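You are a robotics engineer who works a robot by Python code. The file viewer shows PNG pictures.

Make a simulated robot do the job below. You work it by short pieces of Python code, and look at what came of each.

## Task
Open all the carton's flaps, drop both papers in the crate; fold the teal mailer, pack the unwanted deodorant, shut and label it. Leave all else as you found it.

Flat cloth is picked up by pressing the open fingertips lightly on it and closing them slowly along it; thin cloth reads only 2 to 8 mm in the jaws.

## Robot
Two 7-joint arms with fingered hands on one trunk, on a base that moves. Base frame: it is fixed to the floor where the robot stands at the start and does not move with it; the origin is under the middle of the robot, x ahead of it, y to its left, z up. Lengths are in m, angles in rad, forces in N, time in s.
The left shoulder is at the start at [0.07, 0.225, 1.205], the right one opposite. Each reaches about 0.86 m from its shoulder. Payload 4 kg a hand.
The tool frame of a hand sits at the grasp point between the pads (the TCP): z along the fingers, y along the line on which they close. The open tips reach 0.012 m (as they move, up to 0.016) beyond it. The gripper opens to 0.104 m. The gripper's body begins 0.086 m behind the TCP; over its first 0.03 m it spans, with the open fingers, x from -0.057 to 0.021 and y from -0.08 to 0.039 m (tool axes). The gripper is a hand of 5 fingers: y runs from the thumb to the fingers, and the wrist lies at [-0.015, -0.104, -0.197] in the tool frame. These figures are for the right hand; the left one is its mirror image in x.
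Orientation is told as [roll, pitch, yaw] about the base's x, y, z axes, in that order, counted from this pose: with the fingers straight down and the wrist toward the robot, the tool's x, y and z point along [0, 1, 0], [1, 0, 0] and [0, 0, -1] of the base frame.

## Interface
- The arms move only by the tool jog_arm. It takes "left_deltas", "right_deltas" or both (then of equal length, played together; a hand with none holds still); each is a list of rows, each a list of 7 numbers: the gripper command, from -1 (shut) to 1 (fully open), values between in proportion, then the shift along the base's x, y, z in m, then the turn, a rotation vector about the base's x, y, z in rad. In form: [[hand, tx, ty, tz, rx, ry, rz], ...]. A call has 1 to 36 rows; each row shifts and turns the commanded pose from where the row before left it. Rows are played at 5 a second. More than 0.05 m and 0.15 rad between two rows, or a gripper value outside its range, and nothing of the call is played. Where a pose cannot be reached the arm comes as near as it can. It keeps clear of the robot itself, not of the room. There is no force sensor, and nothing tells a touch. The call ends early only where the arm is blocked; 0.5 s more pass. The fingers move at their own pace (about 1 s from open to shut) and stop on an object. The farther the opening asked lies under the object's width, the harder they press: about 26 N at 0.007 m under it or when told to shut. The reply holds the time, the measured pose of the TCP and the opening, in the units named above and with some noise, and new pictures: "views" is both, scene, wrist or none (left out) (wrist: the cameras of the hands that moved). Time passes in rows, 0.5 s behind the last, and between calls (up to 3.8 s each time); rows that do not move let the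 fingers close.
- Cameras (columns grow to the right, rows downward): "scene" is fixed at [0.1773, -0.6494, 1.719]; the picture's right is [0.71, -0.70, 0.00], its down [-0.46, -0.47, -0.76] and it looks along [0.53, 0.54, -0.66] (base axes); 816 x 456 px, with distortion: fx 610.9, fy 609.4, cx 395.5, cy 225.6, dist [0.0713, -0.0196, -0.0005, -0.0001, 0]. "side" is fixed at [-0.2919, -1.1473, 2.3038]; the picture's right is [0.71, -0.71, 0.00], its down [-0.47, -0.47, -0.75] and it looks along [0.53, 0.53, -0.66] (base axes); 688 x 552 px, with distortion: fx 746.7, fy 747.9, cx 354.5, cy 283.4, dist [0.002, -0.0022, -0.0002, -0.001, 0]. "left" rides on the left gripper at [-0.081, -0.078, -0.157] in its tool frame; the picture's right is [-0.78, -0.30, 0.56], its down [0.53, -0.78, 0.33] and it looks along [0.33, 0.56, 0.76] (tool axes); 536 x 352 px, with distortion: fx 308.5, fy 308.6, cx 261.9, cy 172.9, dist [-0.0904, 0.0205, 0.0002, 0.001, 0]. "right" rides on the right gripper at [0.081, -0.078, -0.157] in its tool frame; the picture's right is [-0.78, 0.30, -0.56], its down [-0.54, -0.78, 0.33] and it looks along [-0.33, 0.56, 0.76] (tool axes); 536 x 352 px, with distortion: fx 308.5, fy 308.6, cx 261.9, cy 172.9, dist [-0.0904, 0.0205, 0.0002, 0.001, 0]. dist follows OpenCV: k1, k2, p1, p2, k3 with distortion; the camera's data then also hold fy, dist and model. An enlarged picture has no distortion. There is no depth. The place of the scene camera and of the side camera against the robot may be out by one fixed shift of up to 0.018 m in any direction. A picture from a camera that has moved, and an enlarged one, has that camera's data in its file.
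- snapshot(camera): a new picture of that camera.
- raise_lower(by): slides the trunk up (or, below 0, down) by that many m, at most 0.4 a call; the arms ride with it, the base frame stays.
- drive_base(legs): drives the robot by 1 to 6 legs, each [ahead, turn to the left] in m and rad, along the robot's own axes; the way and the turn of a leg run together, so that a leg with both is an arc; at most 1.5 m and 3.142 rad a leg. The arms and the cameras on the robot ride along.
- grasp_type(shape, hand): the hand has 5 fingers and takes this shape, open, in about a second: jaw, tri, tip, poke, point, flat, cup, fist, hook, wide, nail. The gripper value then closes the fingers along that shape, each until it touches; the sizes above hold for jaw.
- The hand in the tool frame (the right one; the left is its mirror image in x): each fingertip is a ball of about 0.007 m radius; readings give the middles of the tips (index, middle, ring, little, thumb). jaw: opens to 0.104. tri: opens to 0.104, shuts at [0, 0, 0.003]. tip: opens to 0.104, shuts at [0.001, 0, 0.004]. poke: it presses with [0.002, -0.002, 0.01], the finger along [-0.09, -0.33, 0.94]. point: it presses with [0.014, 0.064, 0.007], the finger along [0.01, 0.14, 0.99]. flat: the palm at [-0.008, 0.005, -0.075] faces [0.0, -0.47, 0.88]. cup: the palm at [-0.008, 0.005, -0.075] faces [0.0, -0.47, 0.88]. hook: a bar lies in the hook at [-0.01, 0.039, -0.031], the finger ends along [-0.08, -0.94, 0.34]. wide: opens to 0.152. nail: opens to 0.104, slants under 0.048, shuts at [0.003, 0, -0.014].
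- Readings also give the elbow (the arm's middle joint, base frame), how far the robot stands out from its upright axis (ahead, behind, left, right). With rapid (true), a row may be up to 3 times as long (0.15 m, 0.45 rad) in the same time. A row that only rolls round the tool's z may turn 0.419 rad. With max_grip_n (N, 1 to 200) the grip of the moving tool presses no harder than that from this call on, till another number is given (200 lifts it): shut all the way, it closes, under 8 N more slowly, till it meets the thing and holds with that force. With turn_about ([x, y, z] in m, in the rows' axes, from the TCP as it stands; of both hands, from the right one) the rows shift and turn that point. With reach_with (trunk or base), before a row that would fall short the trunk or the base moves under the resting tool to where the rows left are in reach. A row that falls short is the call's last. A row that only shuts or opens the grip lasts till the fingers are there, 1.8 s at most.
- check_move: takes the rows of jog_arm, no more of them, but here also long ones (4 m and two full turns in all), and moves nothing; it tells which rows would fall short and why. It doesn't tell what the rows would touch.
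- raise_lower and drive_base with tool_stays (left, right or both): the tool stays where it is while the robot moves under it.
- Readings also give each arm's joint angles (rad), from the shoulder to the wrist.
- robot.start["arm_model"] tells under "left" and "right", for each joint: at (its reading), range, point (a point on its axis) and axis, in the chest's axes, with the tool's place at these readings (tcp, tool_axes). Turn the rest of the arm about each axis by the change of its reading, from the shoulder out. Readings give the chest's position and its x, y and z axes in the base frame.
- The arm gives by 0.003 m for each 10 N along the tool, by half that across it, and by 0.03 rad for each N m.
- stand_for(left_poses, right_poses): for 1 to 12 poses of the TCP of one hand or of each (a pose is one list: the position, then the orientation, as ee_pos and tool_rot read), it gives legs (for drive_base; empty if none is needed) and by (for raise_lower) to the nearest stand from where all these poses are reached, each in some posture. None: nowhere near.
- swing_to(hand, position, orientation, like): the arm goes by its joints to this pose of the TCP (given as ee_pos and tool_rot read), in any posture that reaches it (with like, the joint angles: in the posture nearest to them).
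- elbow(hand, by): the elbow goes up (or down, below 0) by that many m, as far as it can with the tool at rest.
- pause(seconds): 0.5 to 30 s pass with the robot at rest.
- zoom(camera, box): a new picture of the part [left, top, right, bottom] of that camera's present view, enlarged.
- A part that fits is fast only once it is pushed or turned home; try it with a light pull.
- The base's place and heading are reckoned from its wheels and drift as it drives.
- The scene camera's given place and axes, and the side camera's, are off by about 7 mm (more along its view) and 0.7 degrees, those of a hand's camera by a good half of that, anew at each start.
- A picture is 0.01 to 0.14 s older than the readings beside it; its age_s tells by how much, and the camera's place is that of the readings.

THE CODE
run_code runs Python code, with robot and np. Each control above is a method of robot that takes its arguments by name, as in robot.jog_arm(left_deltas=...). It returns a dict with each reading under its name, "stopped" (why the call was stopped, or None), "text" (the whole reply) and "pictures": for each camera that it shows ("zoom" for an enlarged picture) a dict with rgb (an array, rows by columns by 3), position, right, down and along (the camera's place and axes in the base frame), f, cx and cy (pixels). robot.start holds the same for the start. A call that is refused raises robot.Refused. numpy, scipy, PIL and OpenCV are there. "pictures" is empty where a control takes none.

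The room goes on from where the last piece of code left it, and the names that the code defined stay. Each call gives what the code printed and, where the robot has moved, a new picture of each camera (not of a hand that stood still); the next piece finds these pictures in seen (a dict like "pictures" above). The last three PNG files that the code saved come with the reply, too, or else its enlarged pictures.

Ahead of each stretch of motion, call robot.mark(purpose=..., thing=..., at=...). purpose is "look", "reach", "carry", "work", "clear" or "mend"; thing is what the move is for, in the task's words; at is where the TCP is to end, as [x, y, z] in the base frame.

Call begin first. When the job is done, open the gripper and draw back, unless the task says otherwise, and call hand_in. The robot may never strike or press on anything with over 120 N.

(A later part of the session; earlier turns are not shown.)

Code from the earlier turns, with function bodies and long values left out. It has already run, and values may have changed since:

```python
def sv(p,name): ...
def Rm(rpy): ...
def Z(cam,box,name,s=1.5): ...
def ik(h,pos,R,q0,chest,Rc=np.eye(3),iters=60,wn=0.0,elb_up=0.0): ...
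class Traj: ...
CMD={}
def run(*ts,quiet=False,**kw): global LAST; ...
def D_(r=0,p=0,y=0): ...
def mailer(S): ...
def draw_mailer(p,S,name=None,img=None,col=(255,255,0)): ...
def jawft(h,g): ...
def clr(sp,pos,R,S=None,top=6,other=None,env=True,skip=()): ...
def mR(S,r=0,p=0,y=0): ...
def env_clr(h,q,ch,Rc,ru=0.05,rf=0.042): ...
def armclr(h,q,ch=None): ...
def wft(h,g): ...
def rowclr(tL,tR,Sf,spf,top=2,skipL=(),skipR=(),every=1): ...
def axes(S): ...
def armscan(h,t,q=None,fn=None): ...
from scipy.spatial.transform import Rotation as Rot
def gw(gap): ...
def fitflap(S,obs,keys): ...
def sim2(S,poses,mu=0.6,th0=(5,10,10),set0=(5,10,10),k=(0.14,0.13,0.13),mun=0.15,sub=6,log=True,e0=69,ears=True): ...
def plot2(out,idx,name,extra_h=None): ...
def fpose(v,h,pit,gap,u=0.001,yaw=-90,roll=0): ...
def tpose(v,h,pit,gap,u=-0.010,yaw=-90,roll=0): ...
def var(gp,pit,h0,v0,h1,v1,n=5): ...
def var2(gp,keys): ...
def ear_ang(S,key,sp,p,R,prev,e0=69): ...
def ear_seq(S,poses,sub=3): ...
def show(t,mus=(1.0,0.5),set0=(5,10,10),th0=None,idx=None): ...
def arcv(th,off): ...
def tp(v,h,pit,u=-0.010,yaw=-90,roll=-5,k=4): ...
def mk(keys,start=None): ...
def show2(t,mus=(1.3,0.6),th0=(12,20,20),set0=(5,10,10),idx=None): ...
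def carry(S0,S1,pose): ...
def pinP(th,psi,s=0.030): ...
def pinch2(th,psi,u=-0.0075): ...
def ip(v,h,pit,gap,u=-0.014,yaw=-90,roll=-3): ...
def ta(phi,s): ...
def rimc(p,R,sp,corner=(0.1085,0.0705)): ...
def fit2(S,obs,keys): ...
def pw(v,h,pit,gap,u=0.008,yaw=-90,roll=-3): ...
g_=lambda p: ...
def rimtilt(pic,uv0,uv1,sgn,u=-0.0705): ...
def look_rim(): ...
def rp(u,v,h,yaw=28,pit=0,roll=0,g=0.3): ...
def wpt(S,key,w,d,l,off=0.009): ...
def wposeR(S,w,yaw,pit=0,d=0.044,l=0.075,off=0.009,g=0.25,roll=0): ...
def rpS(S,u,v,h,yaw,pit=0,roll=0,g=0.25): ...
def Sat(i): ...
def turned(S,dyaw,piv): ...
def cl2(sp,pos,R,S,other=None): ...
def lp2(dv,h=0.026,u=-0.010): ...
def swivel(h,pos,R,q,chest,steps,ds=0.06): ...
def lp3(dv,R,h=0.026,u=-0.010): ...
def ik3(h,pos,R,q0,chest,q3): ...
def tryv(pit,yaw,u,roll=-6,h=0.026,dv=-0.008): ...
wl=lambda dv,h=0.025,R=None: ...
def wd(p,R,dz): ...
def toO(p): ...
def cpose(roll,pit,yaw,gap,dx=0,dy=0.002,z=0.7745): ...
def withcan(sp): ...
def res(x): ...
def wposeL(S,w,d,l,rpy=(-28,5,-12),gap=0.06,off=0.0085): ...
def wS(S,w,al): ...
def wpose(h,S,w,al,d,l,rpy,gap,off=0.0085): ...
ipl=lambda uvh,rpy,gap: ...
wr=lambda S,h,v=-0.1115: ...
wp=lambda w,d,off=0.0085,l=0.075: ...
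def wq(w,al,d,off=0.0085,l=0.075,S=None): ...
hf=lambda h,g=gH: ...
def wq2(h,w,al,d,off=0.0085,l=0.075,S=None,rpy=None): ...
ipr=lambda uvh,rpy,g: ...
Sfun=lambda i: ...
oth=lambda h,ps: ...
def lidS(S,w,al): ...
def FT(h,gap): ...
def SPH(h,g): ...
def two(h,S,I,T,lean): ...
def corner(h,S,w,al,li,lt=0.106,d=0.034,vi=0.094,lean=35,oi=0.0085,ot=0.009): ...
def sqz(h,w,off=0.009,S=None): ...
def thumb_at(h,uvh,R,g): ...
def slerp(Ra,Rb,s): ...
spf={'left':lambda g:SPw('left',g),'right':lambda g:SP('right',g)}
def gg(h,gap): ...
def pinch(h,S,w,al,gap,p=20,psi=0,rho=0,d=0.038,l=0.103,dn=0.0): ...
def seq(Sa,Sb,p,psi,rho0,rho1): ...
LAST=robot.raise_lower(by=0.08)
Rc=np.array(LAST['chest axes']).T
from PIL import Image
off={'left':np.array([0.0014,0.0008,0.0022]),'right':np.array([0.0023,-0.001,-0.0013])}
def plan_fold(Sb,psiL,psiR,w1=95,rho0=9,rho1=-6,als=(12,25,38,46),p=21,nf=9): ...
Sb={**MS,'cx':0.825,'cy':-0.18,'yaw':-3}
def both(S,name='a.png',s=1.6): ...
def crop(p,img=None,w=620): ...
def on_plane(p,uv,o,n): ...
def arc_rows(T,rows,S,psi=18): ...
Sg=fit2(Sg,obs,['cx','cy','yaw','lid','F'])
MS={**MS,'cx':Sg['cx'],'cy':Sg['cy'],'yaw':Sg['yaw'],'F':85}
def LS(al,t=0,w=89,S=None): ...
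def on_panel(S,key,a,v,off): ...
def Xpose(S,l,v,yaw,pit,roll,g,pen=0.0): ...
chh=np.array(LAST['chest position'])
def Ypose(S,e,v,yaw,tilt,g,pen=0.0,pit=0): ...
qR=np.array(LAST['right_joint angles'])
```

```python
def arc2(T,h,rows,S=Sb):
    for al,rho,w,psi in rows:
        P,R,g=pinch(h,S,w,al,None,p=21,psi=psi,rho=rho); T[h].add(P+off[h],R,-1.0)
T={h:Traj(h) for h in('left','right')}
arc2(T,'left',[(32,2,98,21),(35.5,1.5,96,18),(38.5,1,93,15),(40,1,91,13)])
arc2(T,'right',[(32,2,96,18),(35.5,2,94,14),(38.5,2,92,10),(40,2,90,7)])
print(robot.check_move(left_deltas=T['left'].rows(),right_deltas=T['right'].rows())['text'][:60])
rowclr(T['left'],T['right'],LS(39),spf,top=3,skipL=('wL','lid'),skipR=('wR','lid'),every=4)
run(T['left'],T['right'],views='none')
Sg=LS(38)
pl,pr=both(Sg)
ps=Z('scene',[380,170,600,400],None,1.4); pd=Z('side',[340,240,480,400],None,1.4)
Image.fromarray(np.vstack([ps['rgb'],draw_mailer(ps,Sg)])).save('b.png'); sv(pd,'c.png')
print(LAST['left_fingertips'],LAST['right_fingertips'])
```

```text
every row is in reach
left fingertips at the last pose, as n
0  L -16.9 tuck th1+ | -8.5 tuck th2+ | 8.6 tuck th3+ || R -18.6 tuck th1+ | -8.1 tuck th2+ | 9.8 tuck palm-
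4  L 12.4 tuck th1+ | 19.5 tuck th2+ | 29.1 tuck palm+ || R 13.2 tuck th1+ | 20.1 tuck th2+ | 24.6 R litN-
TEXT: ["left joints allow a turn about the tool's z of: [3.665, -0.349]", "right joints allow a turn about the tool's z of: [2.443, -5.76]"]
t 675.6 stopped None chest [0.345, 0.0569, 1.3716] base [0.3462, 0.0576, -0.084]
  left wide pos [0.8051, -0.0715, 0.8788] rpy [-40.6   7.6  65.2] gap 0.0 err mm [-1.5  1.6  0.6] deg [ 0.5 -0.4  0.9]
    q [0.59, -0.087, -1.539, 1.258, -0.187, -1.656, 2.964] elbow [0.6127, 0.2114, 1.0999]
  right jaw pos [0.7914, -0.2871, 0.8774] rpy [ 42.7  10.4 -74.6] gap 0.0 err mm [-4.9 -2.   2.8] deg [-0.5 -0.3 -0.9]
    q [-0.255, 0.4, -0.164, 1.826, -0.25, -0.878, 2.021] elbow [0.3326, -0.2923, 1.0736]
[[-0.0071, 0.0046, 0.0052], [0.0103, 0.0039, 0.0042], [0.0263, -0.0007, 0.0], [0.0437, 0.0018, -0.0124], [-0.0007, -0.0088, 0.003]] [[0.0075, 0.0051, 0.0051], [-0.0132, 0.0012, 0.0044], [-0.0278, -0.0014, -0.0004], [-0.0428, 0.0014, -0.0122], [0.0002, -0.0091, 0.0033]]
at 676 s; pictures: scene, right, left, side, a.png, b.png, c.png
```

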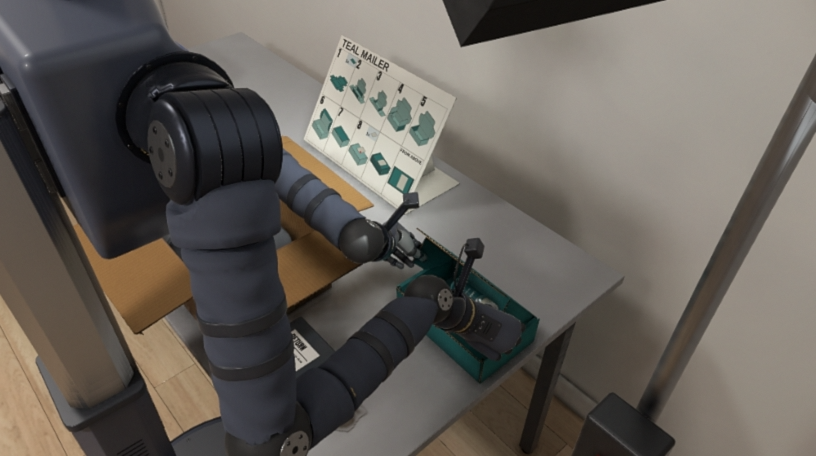

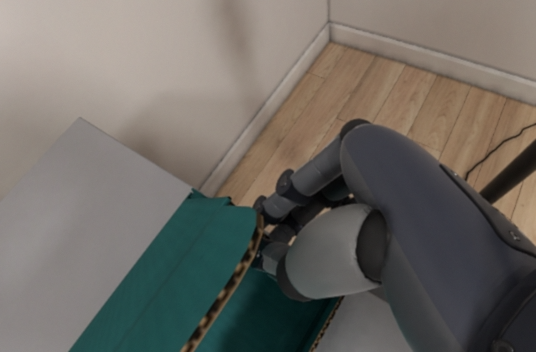

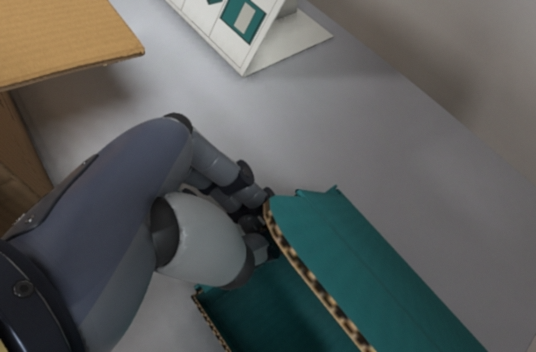

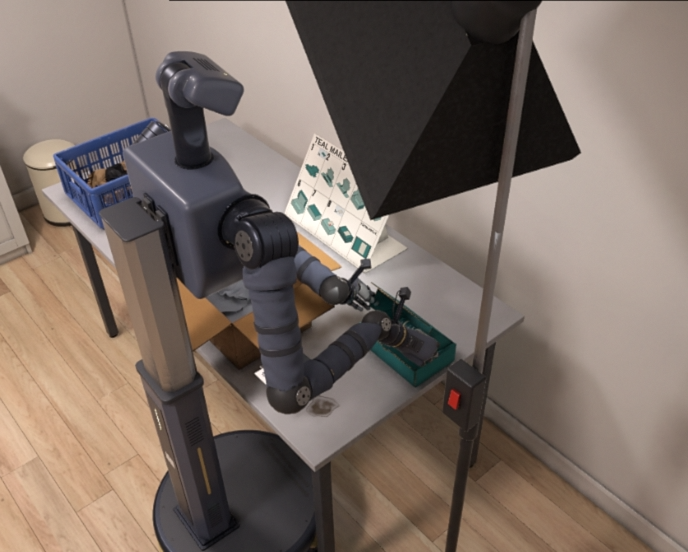

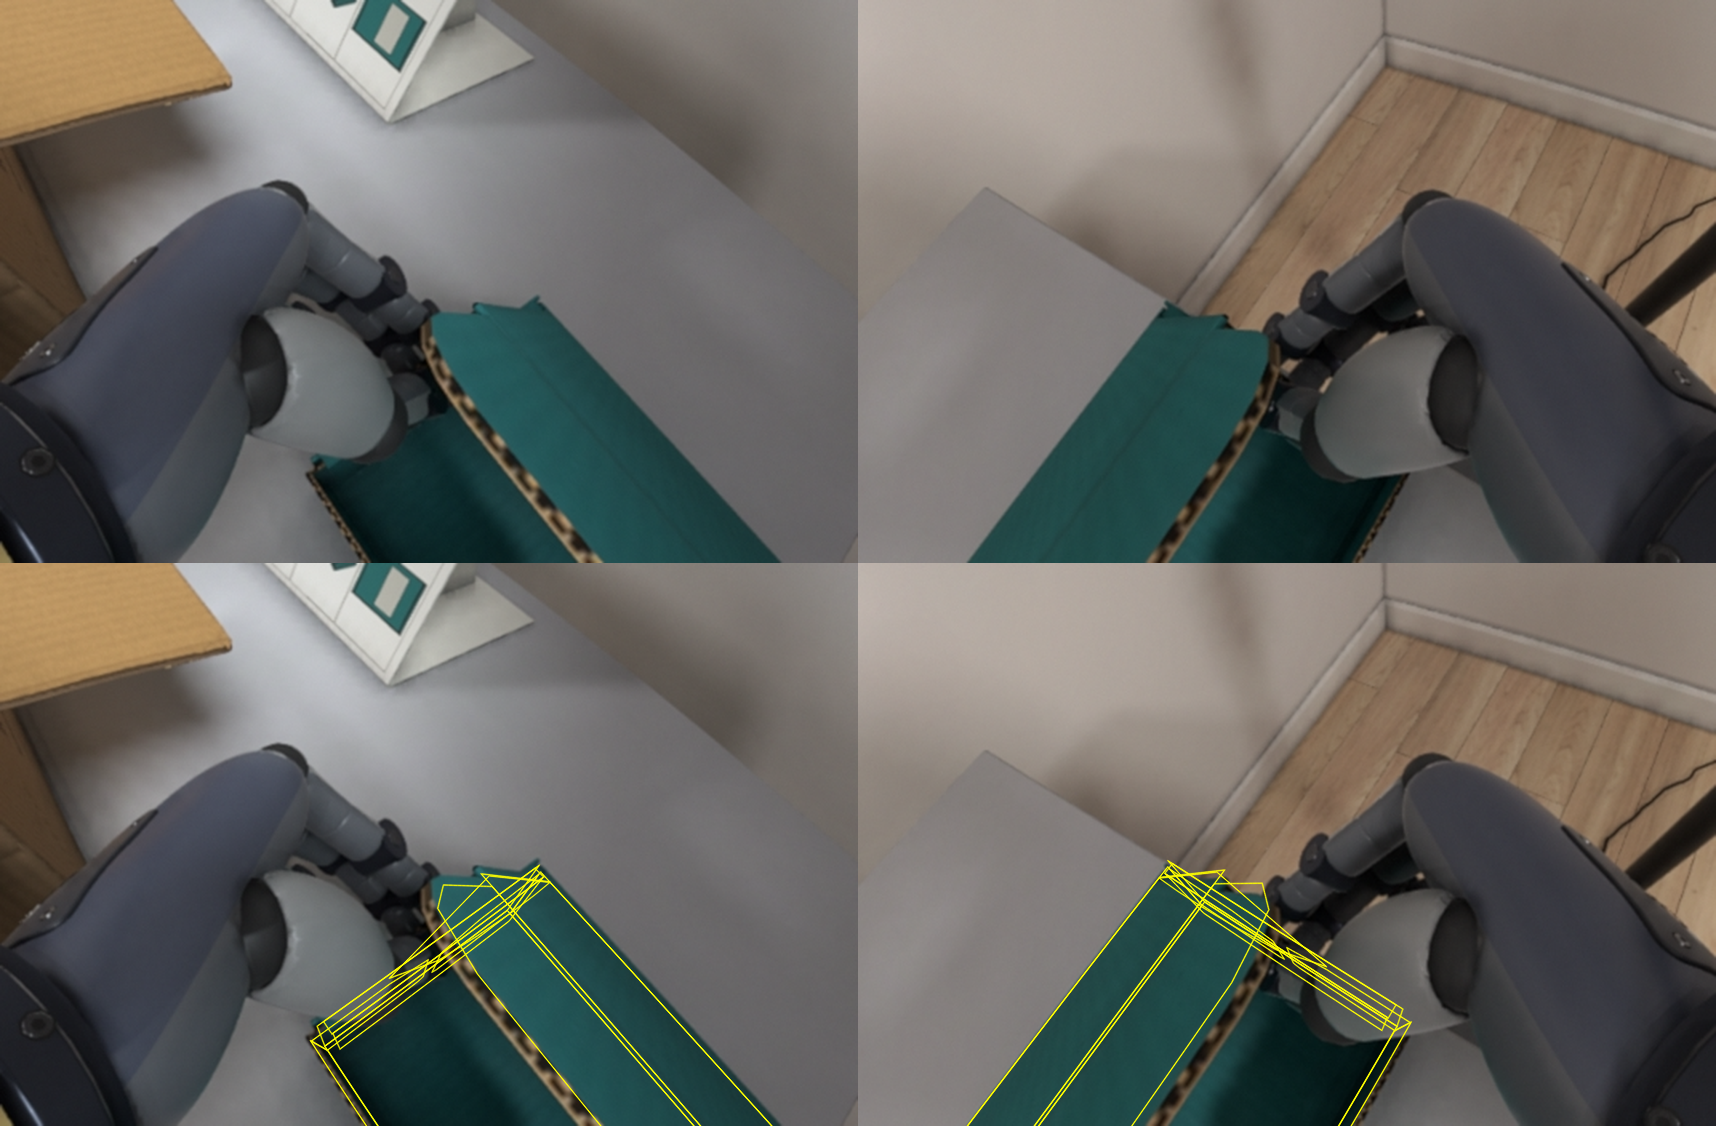

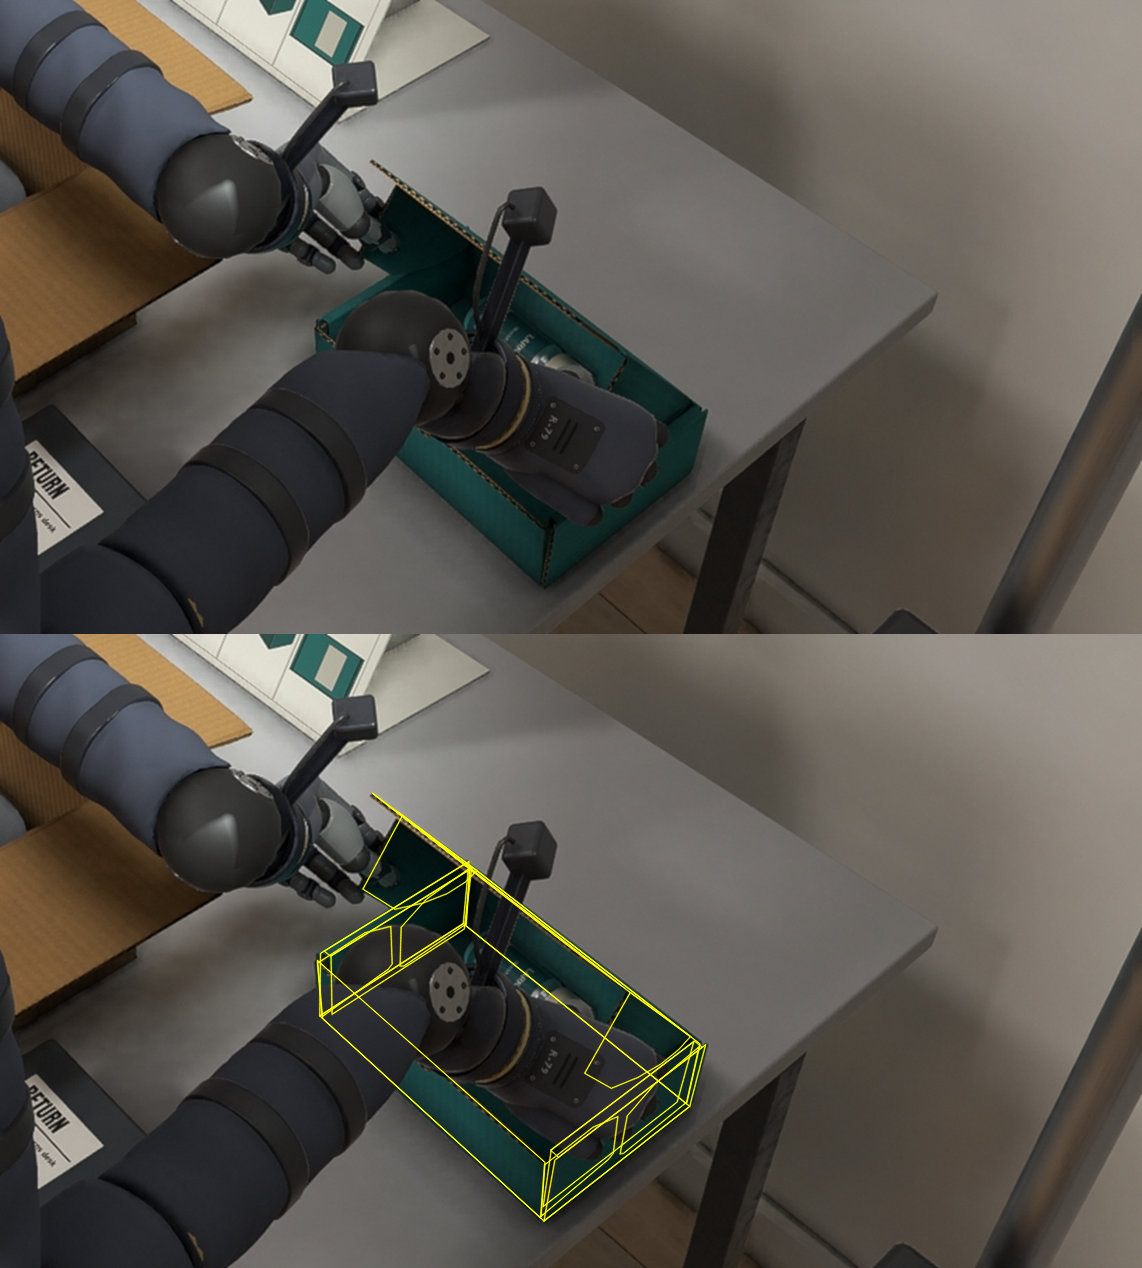

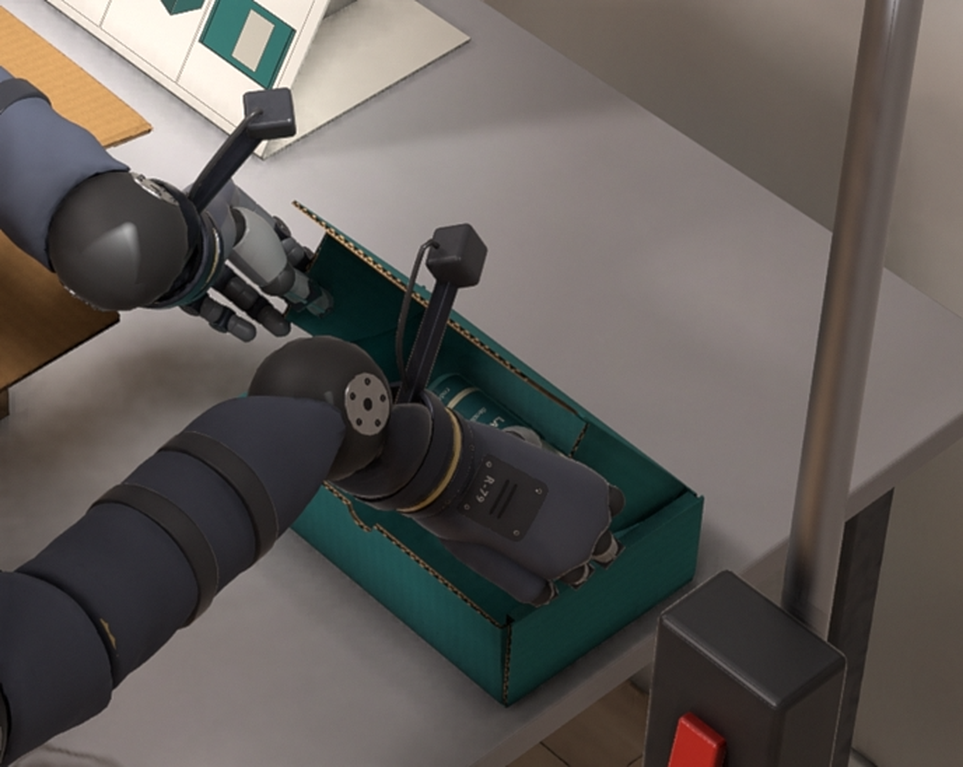

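```python
S38=LS(38,0,88); S50=LS(50,0,88)
tL=Traj('left'); g1=gw(0.026)
P0,Rl0,_=pinch('left',Sb,90,39.5,0.026,p=21,psi=13,rho=1)
tL.add(P0+off['left'],Rl0,g1); tL.hold(1)
w1=pinch('left',S38,88,38,0.026,p=22,psi=15,rho=0,d=0.041,l=0.136,dn=0.001)
w2=pinch('left',S38,88,38,0.030,p=24,psi=22,rho=-8,d=0.040,l=0.150,dn=0.034)
w3=(np.array([0.785,0.005,0.955]),D_(-14,5,30),gw(0.06))
w4=(np.array([0.825,-0.01,0.975]),D_(0,-5,-25),gw(0.11))
PX,RX,gX=Xpose(S50,0.078,0.028,-70,-10,0,0.9)
w5=(PX+np.array([0.018,0.02,0.055]),RX,0.9)
w6=(PX+np.array([0.008,0.0,0.014]),RX,0.9)
tL.via([(w1[0]+off['left']*0.7,w1[1],w1[2]),w2],v=0.014,w=0.10,smooth=0.01,ease=(True,False))
n1=len(tL.p)
tL.via([w3,w4,w5,w6],v=0.035,w=0.14,smooth=0.04,ease=(False,True))
T={'right':Traj('right')}; T['right'].hold(n1-1)
arc2(T,'right',[(42,2,90,7),(45,2,90,7),(48,1.5,90,7),(51,1,90,7),(53,1,90,7),(54,1,90,7)])
tR=T['right']; print(n1,len(tL.p),len(tR.p))
als=[38]*n1+[39,42,45,48,50,51]+[51]*40
rowclr(tL,tR,lambda i:LS(als[i],0,88),spf,top=3,skipR=('wR','lid','R1'),every=1)
tR.hold(len(tL)-len(tR))
print(robot.check_move(left_deltas=tL.rows(),right_deltas=tR.rows())['text'][:300])
print(armscan('left',tL)[0])
```

```text
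9 28 15
0  L -4.2 wL th2+ | -2.6 wL th3+ | -1.4 wL idx3- || R 16.1 tuck th1+ | 22.9 tuck th2+ | 24.6 R litN-
1  L 7.9 wL th2+ | 8.5 wL th3+ | 11.3 wL idx3- || R 16.1 tuck th1+ | 22.9 tuck th2+ | 24.6 R litN-
2  L 7.9 wL th2+ | 8.5 wL th3+ | 11.3 wL idx3- || R 16.1 tuck th1+ | 22.9 tuck th2+ | 24.6 R litN-
3  L 8.5 wL th3+ | 11.0 wL idx3- | 11.0 wL th2+ || R 16.1 tuck th1+ | 22.9 tuck th2+ | 24.6 R litN-
4  L 10.4 wL idx3- | 10.5 wL th3+ | 12.7 tuck th1+ || R 16.1 tuck th1+ | 22.9 tuck th2+ | 24.6 R litN-
5  L 11.4 wL idx3- | 14.6 tuck th1+ | 16.1 wL mid3- || R 16.1 tuck th1+ | 22.9 tuck th2+ | 24.6 R litN-
6  L 16.1 tuck th1+ | 19.5 wL idx3- | 19.6 tuck th2+ || R 16.1 tuck th1+ | 22.9 tuck th2+ | 24.6 R litN-
7  L 20.3 tuck th1+ | 22.7 tuck th2+ | 25.4 wL th3- || R 16.1 tuck th1+ | 22.9 tuck th2+ | 24.6 R litN-
8  L 27.4 tuck th2+ | 27.5 tuck th1+ | 32.0 tuck th3+ || R 16.1 tuck th1+ | 22.9 tuck th2+ | 24.6 R litN-
9  L 29.9 tuck th2+ | 32.4 tuck th3+ | 35.3 tuck th1+ || R 19.3 tuck th1+ | 20.4 R litN- | 21.1 R ringN+
10  L 34.1 tuck th2+ | 34.3 flapFar lit2- | 35.2 flapFar lit3- || R 14.2 R litN- | 15.3 R ringN+ | 15.7 R lit3-
11  L 33.9 flapFar litN- | 36.3 flapFar lit3- | 39.9 flapFar ringN- || R 8.9 R litN- | 9.4 R lit3- | 9.5 R ringN+
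12  L  || R 3.5 R lit3- | 3.9 R ringN+ | 5.1 R2 ringN+
13  L  || R 0.4 R lit3- | 0.7 R ringN+ | 1.5 R ring3+
14  L  || R -0.6 R ring3+ | -0.5 R lit3- | -0.1 eFR ringN-
15  L  || R -0.6 R ring3+ | -0.5 R lit3- | -0.1 eFR ringN-
16  L  || R -0.6 R ring3+ | -0.5 R lit3- | -0.1 eFR ringN-
17  L  || R -0.6 R ring3+ | -0.5 R lit3- | -0.1 eFR ringN-
18  L  || R -0.6 R ring3+ | -0.5 R lit3- | -0.1 eFR ringN-
19  L  || R -0.6 R ring3+ | -0.5 R lit3- | -0.1 eFR ringN-
20  L  || R -0.6 R ring3+ | -0.5 R lit3- | -0.1 eFR ringN-
21  L  || R -0.6 R ring3+ | -0.5 R lit3- | -0.1 eFR ringN-
22  L  || R -0.6 R ring3+ | -0.5 R lit3- | -0.1 eFR ringN-
23  L  || R -0.6 R ring3+ | -0.5 R lit3- | -0.1 eFR ringN-
24  L  || R -0.6 R ring3+ | -0.5 R lit3- | -0.1 eFR ringN-
25  L  || R -0.6 R ring3+ | -0.5 R lit3- | -0.1 eFR ringN-
26  L 30.2 lid idx3- | 35.2 lid idxN- | 37.6 lid idx2- || R -0.6 R ring3+ | -0.5 R lit3- | -0.1 eFR ringN-
27  L 17.8 lid idx3- | 22.7 lid idxN- | 25.1 lid idx2- || R -0.6 R ring3+ | -0.5 R lit3- | -0.1 eFR ringN-
every row is in reach
left fingertips at the last pose, as now bent (base frame): [[0.827, -0.09, 0.861], [0.843, -0.084, 0.862], [0.858, -0.073, 0.865], [0.874, -0.07, 0.878], [0.83, -0.074, 0.861]]
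right fingertips at the last pose, as now bent (base frame): [[0.793, -0.286, 0.853], [0.78, -0.285,
[102, 104, 104, 107, 113, 119, 126, 133, 140, 153, 166, 180, 189, 193, 195, 196, 198, 199, 200, 199, 191, 181, 171, 161, 152, 137, 115, 102]
at 676 s; pictures: scene, side
```

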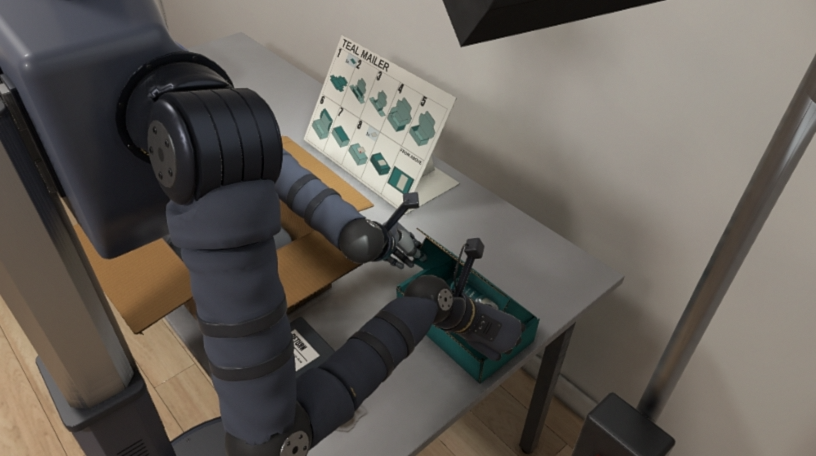

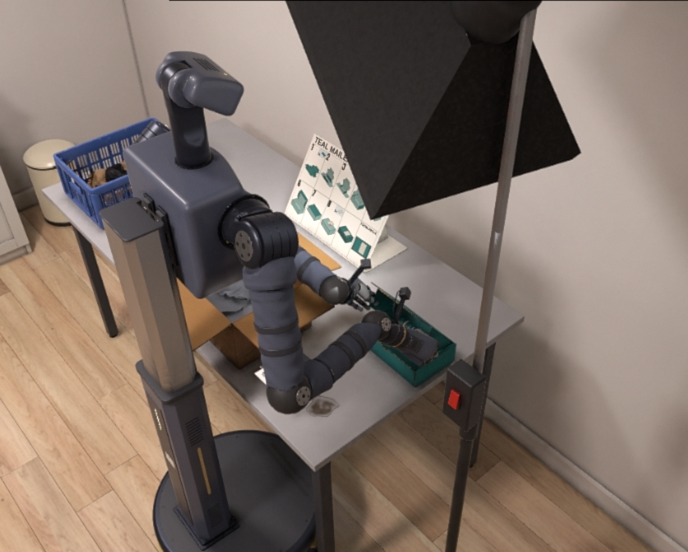

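```python
tL=Traj('left'); tL.add(P0+off['left'],Rl0,g1); tL.hold(1)
tL.via([(w1[0]+off['left']*0.7,w1[1],w1[2]),w2],v=0.016,w=0.10,smooth=0.01,ease=(True,False))
n1=len(tL.p)
tL.via([w3,w4],v=0.035,w=0.145,smooth=0.04,ease=(False,True))
T={'right':Traj('right')}; T['right'].hold(n1-1)
arc2(T,'right',[(41.5,2,90,7),(44,2,90,7),(47,1.5,90,7),(50,1,90,7),(52,1,90,7),(53,1,90,7)]); tR=T['right']
print(len(tL),len(tR))
robot.mark(purpose='reach',thing='top of the mailer lid',at=[float(x) for x in PX])
run(tL,tR,views='none')
Sg=LS(49,0,88)
pl,pr=both(Sg)
ps=Z('scene',[380,170,600,400],None,1.4); pd=Z('side',[340,240,480,400],None,1.4)
Image.fromarray(np.vstack([ps['rgb'],draw_mailer(ps,Sg)])).save('b.png'); sv(pd,'c.png')
print(LAST['left_fingertips'],LAST['right_fingertips'])
```

```text
19 13
TEXT: ["left joints allow a turn about the tool's z of: [0.873, -2.094]", "right joints allow a turn about the tool's z of: [2.967, -5.236]"]
t 680.5 stopped None chest [0.3456, 0.0575, 1.3728] base [0.3462, 0.0576, -0.084]
  left wide pos [0.824, -0.0117, 0.9729] rpy [  0.3  -5.2 -25. ] gap 0.1086 err mm [-1.  -1.7 -2.1] deg [ 0.2 -0.3  0. ]
    q [1.061, 0.387, -1.684, 1.843, 0.297, -1.197, 1.372] elbow [0.7149, 0.3586, 1.2152]
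  right jaw pos [0.7839, -0.2826, 0.8543] rpy [ 54.1   6.7 -72.4] gap 0.0 err mm [-2.2  2.   3. ] deg [-0.  -0.2 -0.5]
    q [-0.347, 0.253, -0.065, 1.688, -0.565, -0.482, 2.211] elbow [0.2994, -0.246, 1.065]
[[-0.0061, 0.06, 0.0016], [0.0113, 0.0623, 0.0019], [0.0279, 0.0627, -0.0005], [0.0429, 0.0603, -0.0225], [0.0002, -0.0618, -0.0003]] [[0.0059, 0.0017, 0.0033], [-0.0064, 0.003, 0.0031], [-0.0278, -0.0014, -0.0004], [-0.0428, 0.0014, -0.0122], [-0.001, -0.0092, 0.0018]]
at 681 s; pictures: scene, right, left, side, a.png, b.png, c.png
```

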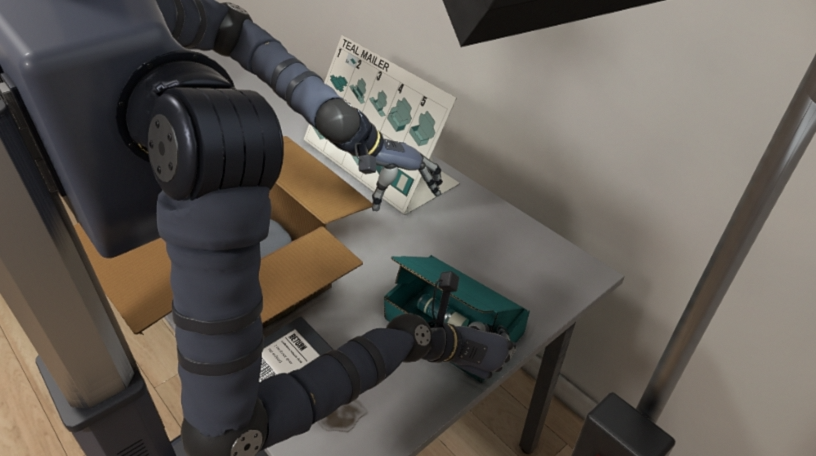

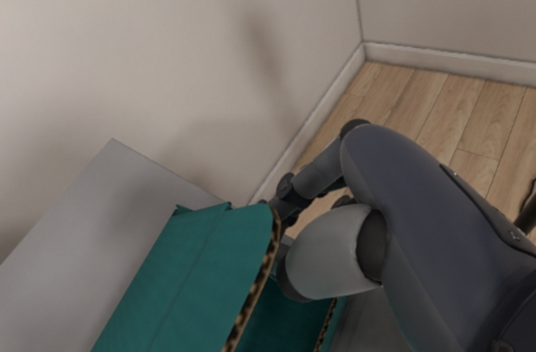

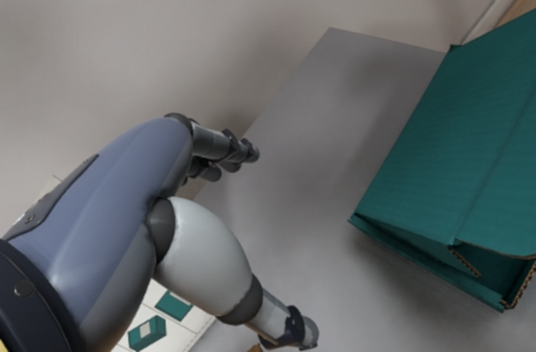

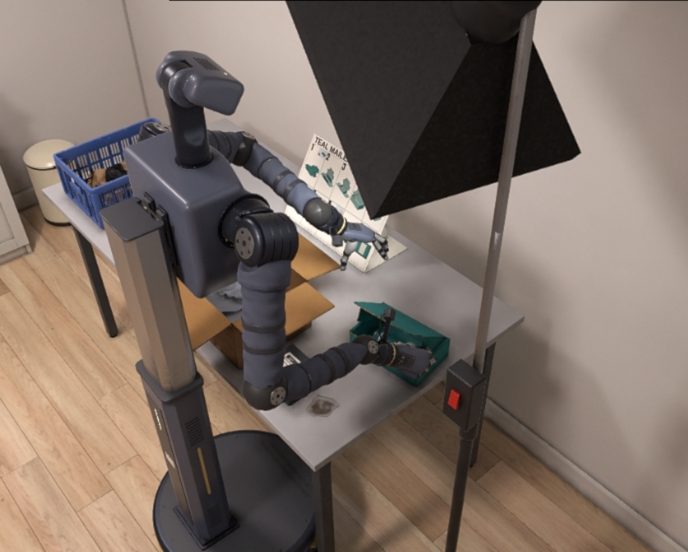

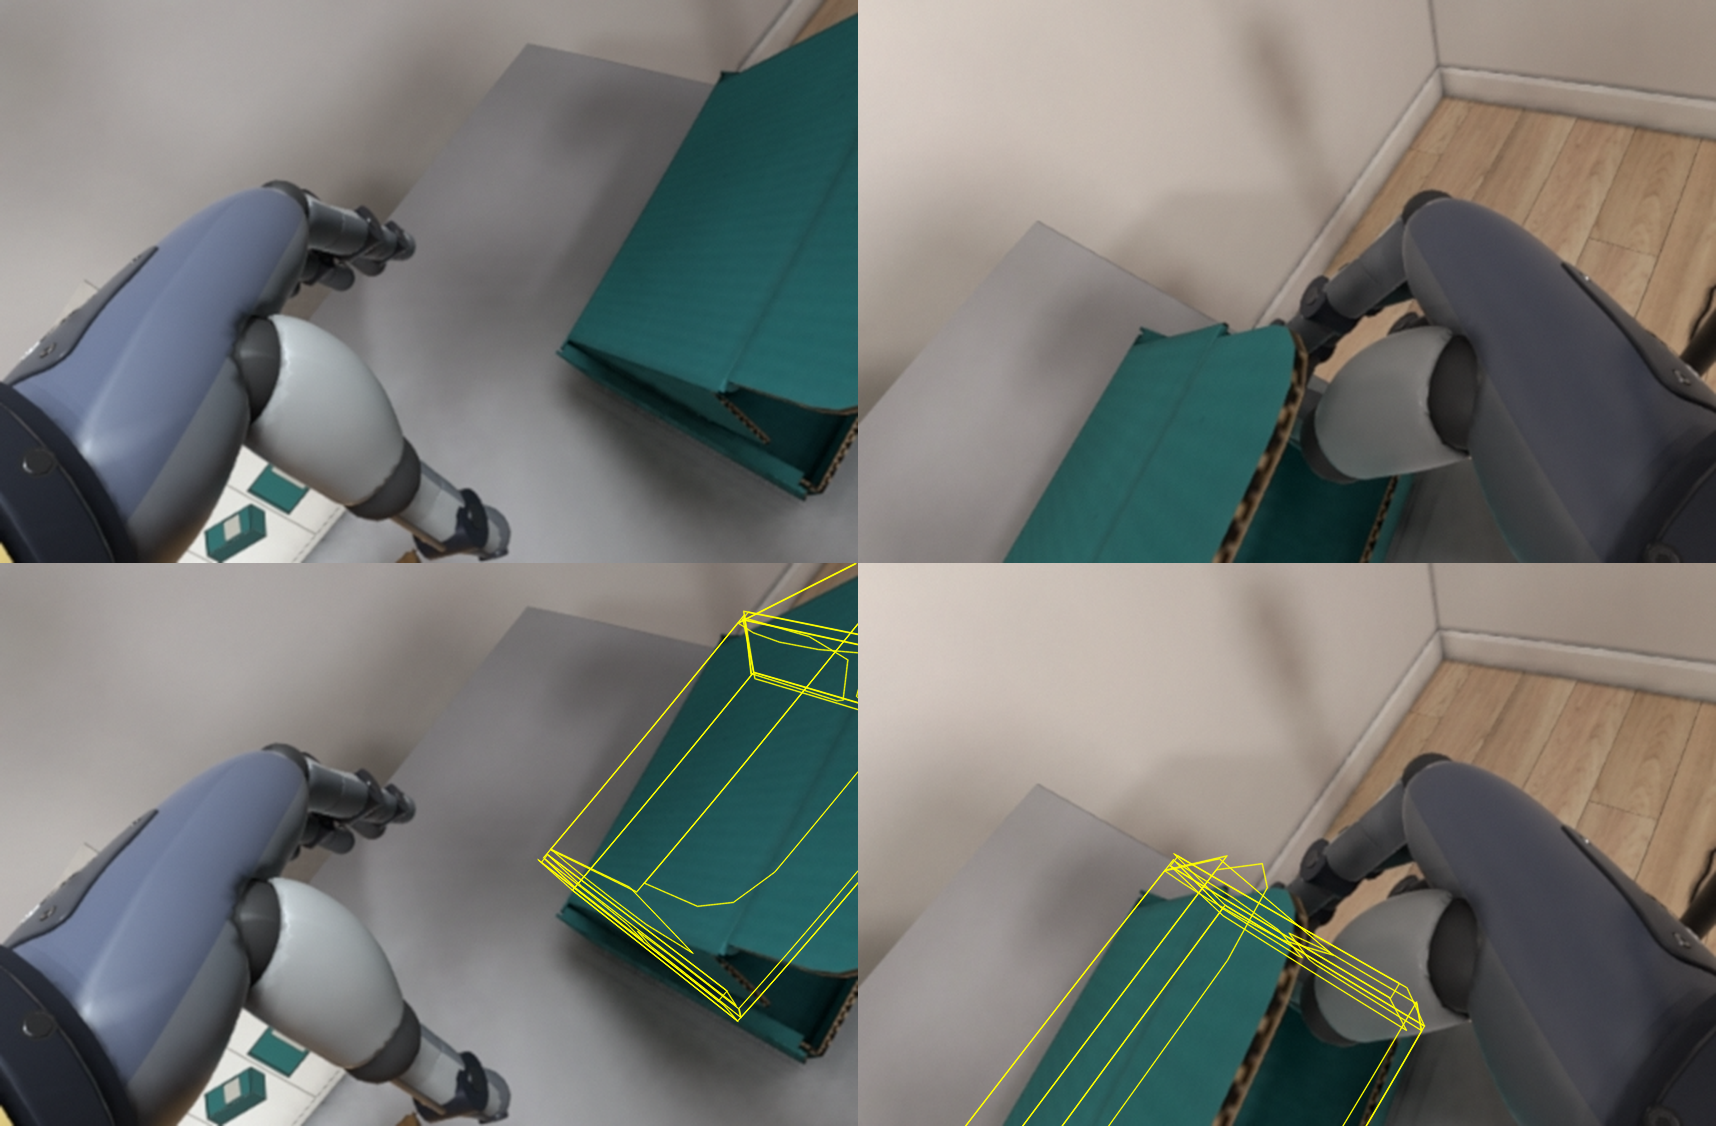

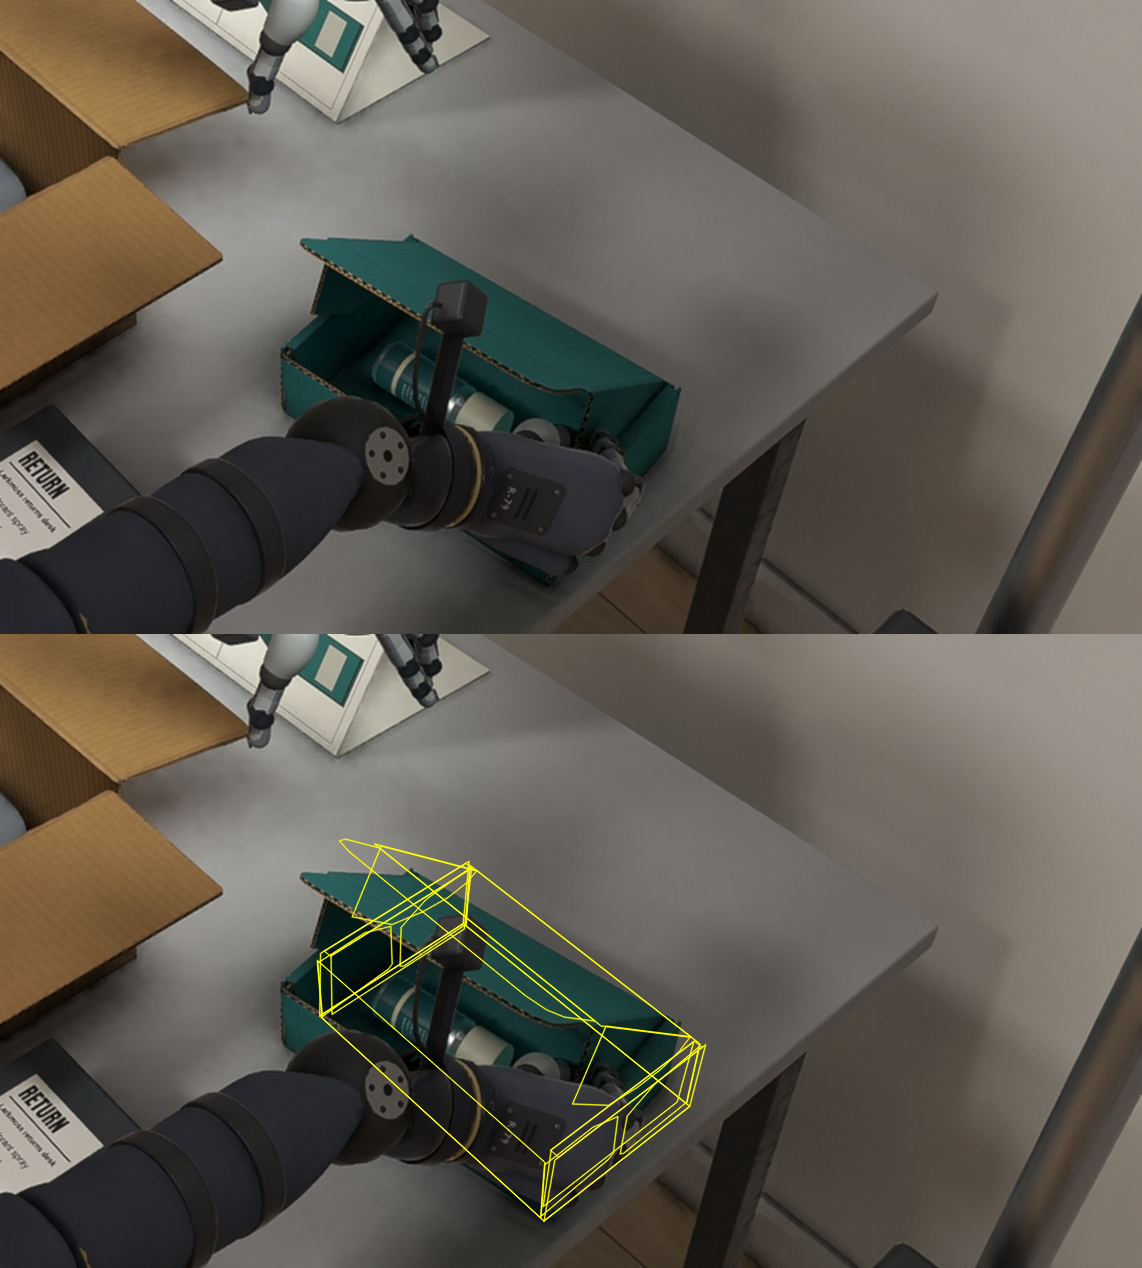

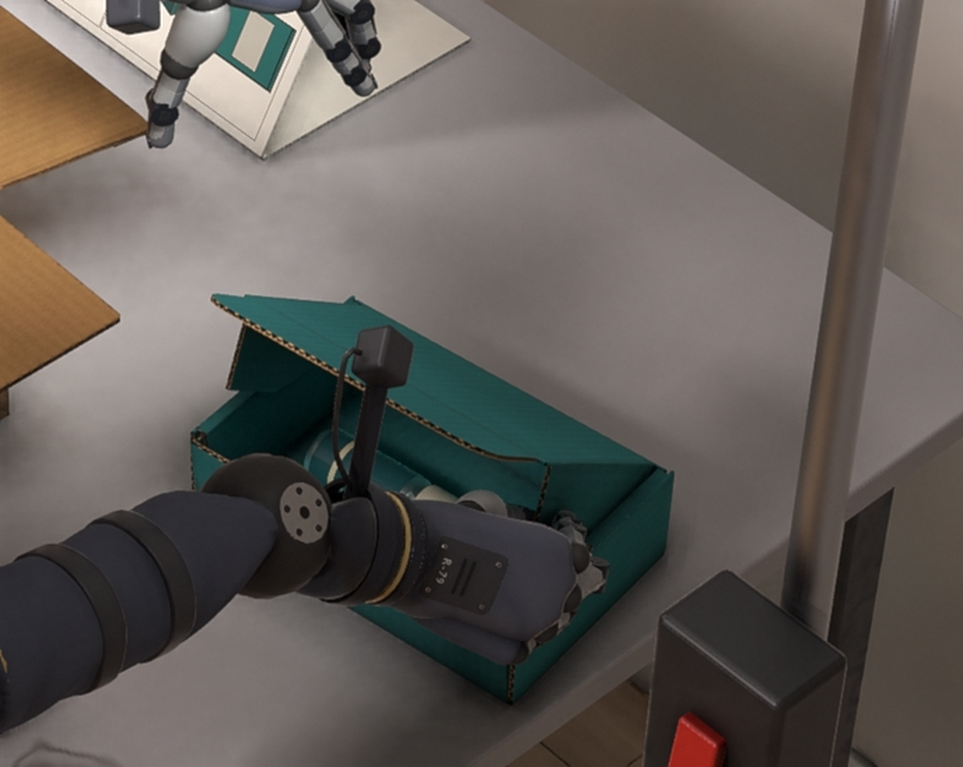

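```python
obs=[(ps,(284,349),'F',0.068,-0.1125),(ps,(284,410),'L',0,0.074),(ps,(551,584),'R',0,-0.074),(ps,(679,388),'R',0.068,0.074),(ps,(669,447),'R',0,0.074),(ps,(412,235),'L',0.068,-0.074),
     (pd,(194,434),'F',0.068,-0.1125),(pd,(511,702),'R',0,-0.074),(pd,(673,472),'R',0.068,0.074),(pd,(666,552),'R',0,0.074),(pd,(352,297),'L',0.068,-0.074),
     (ps,(328,239),'lid',0.143,0.105),(pd,(246,296),'lid',0.143,0.105),(pd,(545,463),'lid',0.143,-0.105),(ps,(587,391),'lid',0.143,-0.105),
     (pl,(721,391),'lid',0.143,0.105),(pr,(1226-858,325),'lid',0.143,-0.105),(pl,(558,351),'L',0.068,-0.074),(pl,(722,73),'R',0.068,0.074),(pr,(1141-858,329),'R',0.068,0.074)]
Sg=fit2({**Sg,'yaw':7},obs,['cx','cy','yaw','lid','F','pitch','z','roll'])
Sg=fit2({**Sg,'pitch':0,'z':0.7513,'roll':0},obs,['cx','cy','yaw','lid','F'])
MS={**MS,'cx':Sg['cx'],'cy':Sg['cy'],'yaw':Sg['yaw']}
ft=np.array(LAST['right_fingertips']); Pr=np.array(LAST['right_ee_pos']); Rr=Rm(LAST['right_tool_rot']) if np.array(Rm(LAST['right_tool_rot'])).shape==(3,3) else None
o,A,B,poly=mailer(Sg)['wR']
for k in (0,1,4): x=Pr+Rr@ft[k]-o; print(k,np.round([x@A,abs(x@B),x@np.cross(A,B)],4))
print(clr(spf['right'](-1),Pr,Rr,Sg,top=5,skip=('wR',)))
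Image.fromarray(draw_mailer(ps,Sg)).save('b.png')
```

```text
{'cx': 0.8051, 'cy': -0.1715, 'yaw': 6.5656, 'lid': 49.996, 'F': 87.8985, 'pitch': 0.2461, 'z': 0.7517, 'roll': -0.4152} [ 2.  2.  1. -0. -2. -1. -1. -2. -5.  2. -1. -0.  2.  2.  1. -1. -3. -2. -4.  0.  0.  0. -0.  1. -2.  1. -1.  1.  2.  2. -5.  4.  2. -5. -2.  1. -3.  0.  2. -5.]
{'cx': 0.8055, 'cy': -0.1708, 'yaw': 6.6788, 'lid': 49.7422, 'F': 87.9121} [ 2.  2.  1. -1. -3. -1. -1. -2. -6.  1. -1. -1.  2.  2.  0. -0. -3. -1. -5. -0. -0. -1.  0.  0. -1.  1.  1.  2.  3.  3. -5.  3.  3. -6. -3.  1. -3.  1.  2. -4.]
0 [ 0.0323  0.1016 -0.0038]
1 [ 0.0446  0.1011 -0.0049]
4 [0.0391 0.1052 0.0066]
1.4 R lit3- | 1.4 R1 lit3- | 2.4 R ringN- | 2.4 R1 ringN- | 4.4 R ring3-
at 681 s; pictures: b.png
```

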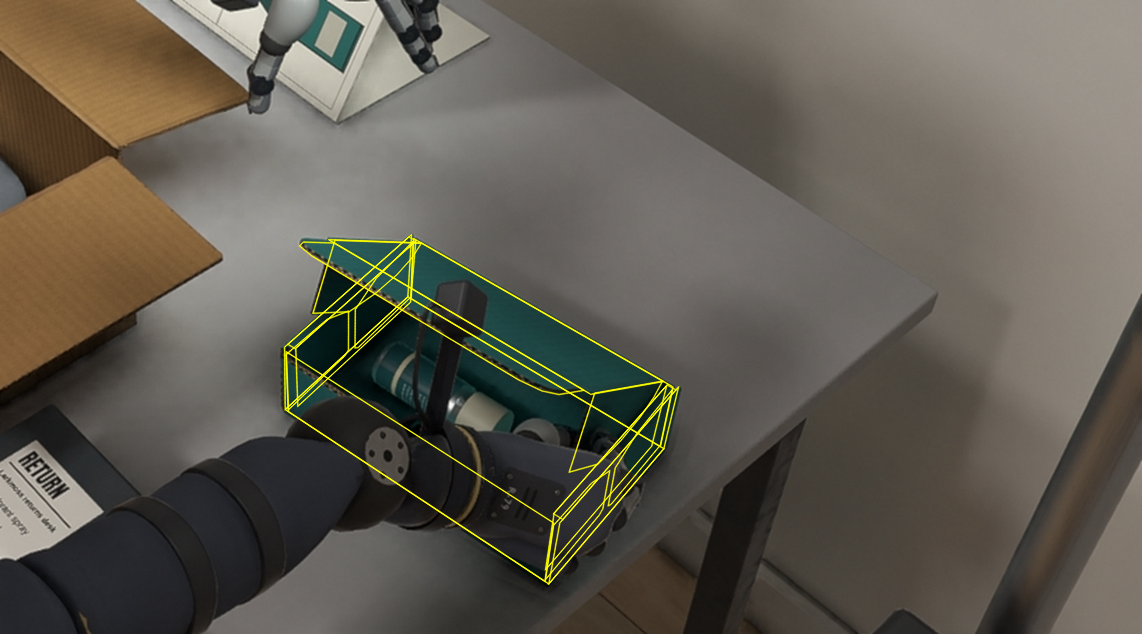

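```python
chh=np.array(LAST['chest position']); ch=chh.copy(); qL=np.array(LAST['left_joint angles'])
for yaw,pit,g in((-72,-10,0.9),(-78,-8,0.9),(-72,-6,0.9)):
    for al,t,l in((52,0,0.075),(88,0,0.072),(62,102,0.065)):
        S=LS(al,t); P,R,g_2=Xpose(S,l,0.025,yaw,pit,0,g); r=ik('left',P,R,qL,chh,Rc)
        print(yaw,pit,al,np.round(P,3),round(r[1],3),np.round(r[0],1),env_clr('left',r[0],chh,Rc,0.034,0.031),clr(spf['left'](g),P,R,S,top=4),'|||',clr(spf['left'](g),P,R,None,top=3))
S52=LS(51.7,0,88)
PX,RX,gX=Xpose(S52,0.072,0.025,-72,-8,0,0.9)
tL=Traj('left'); tL.via([(PX+np.array([0.02,0.03,0.06]),RX,0.9),(PX+np.array([0.006,0,0.012]),RX,0.9)],v=0.03,w=0.14,smooth=0.04,ease=(True,True))
rowclr(tL,None,S52,spf,top=3); print(armscan('left',tL)[0])
```

```text
-72 -10 52 [ 0.794 -0.073  0.848] 0.0 [ 1.   0.2 -1.9  1.4  0.2 -0.3  1. ] (77, 'flapFar') 0.5 lid idx3- | 5.2 lid idxN- | 8.2 lid idx2- | 9.2 lid mid3- ||| 
-72 -10 88 [ 0.776 -0.075  0.807] 0.0 [ 0.9  0.2 -1.9  1.3  0.1 -0.3  1.1] (35, 'flapFar') -0.5 lid mid3- | 0.5 lid idx3- | 2.2 lid midN- | 4.2 lid ring3- ||| 21.7 flapFar wrist- | 23.9 flapFar collar- | 27.4 cartF wrist+
-72 -10 62 [ 0.794 -0.072  0.834] 0.0 [ 1.   0.2 -1.9  1.3  0.2 -0.3  1.1] (63, 'flapFar') 0.5 lid idx3- | 5.0 lid idxN- | 6.7 lid mid3- | 9.8 lid midN- ||| 
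-78 -8 52 [ 0.801 -0.069  0.851] 0.0 [ 1.1  0.2 -2.1  1.3  0.4 -0.2  0.9] (88, 'flapFar') 0.5 lid idx3- | 4.3 lid idxN- | 8.8 lid idx2- | 9.4 lid mid3- ||| 
-78 -8 88 [ 0.784 -0.072  0.809] 0.0 [ 1.   0.2 -2.   1.2  0.3 -0.2  1. ] (45, 'flapFar') -0.5 lid mid3- | 0.5 lid idx3- | 1.9 lid midN- | 4.2 lid ring3- ||| 28.3 flapFar collar- | 32.2 flapFar wrist- | 37.3 flapR cam-
-78 -8 62 [ 0.802 -0.069  0.836] 0.0 [ 1.1  0.2 -2.1  1.3  0.4 -0.2  0.9] (74, 'flapFar') 0.5 lid idx3- | 4.2 lid idxN- | 6.8 lid mid3- | 9.2 lid midN- ||| 
-72 -6 52 [ 0.793 -0.071  0.854] 0.0 [ 1.1  0.2 -2.   1.4  0.4 -0.4  0.9] (94, 'flapFar') 0.5 lid idx3- | 4.7 lid idxN- | 8.7 lid idx2- | 9.1 lid mid3- ||| 
-72 -6 88 [ 0.776 -0.073  0.812] 0.0 [ 1.   0.2 -2.   1.3  0.3 -0.3  1. ] (52, 'flapFar') -0.6 lid mid3- | 0.5 lid idx3- | 1.6 lid midN- | 4.0 lid idxN- ||| 37.4 flapFar collar- | 39.4 flapFar wrist-
-72 -6 62 [ 0.794 -0.071  0.839] 0.0 [ 1.   0.2 -2.   1.3  0.4 -0.4  1. ] (80, 'flapFar') 0.5 lid idx3- | 4.4 lid idxN- | 6.6 lid mid3- | 9.2 lid midN- ||| 
0  L 
1  L 
2  L 
3  L 
4  L 
5  L 36.5 flapFar thN- | 39.8 flapFar th3-
6  L 35.6 flapFar thN+ | 38.7 flapFar th3+
7  L 
8  L 23.4 lid idx3- | 27.8 lid idxN- | 31.3 lid idx2-
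9  L 13.6 lid idx3- | 18.1 lid idxN- | 21.5 lid idx2-
[203, 196, 185, 174, 163, 152, 139, 122, 102, 93]
at 681 s; pictures: none, as the robot has not moved
```

```python
offL=np.array([0.001,0.001,0.002])
tL=Traj('left'); tL.via([(PX+np.array([0.02,0.03,0.06]),RX,0.9),(PX+offL+np.array([0.004,0,0.012]),RX,0.9),(PX+offL+np.array([0,0,-0.004]),RX,0.9)],v=0.03,w=0.14,smooth=0.03,ease=(True,True))
print(np.round(np.linalg.norm(np.diff(tL.p,axis=0),axis=1),3))
run(tL,views='none')
def look(S,hands=True):
    global ps,pd,pl,pr
    ps=Z('scene',[370,190,560,400],None,1.4); pd=Z('side',[335,260,470,400],None,1.4)
    a=ps['rgb'][:,200:950]; b=draw_mailer(ps,S)[:,200:950]
    sv(ps,'b.png'); sv(pd,'c.png')
    if hands: pl,pr=both(S)
    for h in('left','right'): print(h,np.round((np.array(LAST[h+'_fingertips'])-np.array(wft(h,CMD[h][2]) if LAST[h+'_shape']=='wide' else jawft(h,CMD[h][2])))*1000,1).tolist())
look(S52)
```

```text
[0.007 0.014 0.014 0.014 0.014 0.019 0.024 0.027 0.012]
TEXT: ["left joints allow a turn about the tool's z of: [1.571, -1.571]"]
t 683.0 stopped None chest [0.3454, 0.0577, 1.3726] base [0.3462, 0.0576, -0.084]
  left wide pos [0.796, -0.0728, 0.8465] rpy [  0.1  -8.5 -65.4] gap 0.1443 err mm [-1.2 -2.3 -1. ] deg [-0.4 -0.3 -0.1]
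    q [0.993, 0.243, -1.904, 1.368, 0.368, -0.358, 0.86] elbow [0.7063, 0.3162, 1.1936]
left [[-0.7, 1.3, -1.2], [-0.3, 1.2, -2.5], [0.5, 0.1, -0.6], [-0.4, 0.5, -2.1], [1.1, 0.9, 0.1]]
right [[-0.1, -5.3, -0.7], [2.6, -3.8, -0.3], [-0.8, -9.4, -0.4], [0.9, -8.2, -0.2], [1.0, -1.7, -0.6]]
at 683 s; pictures: scene, left, side, b.png, c.png, a.png
```

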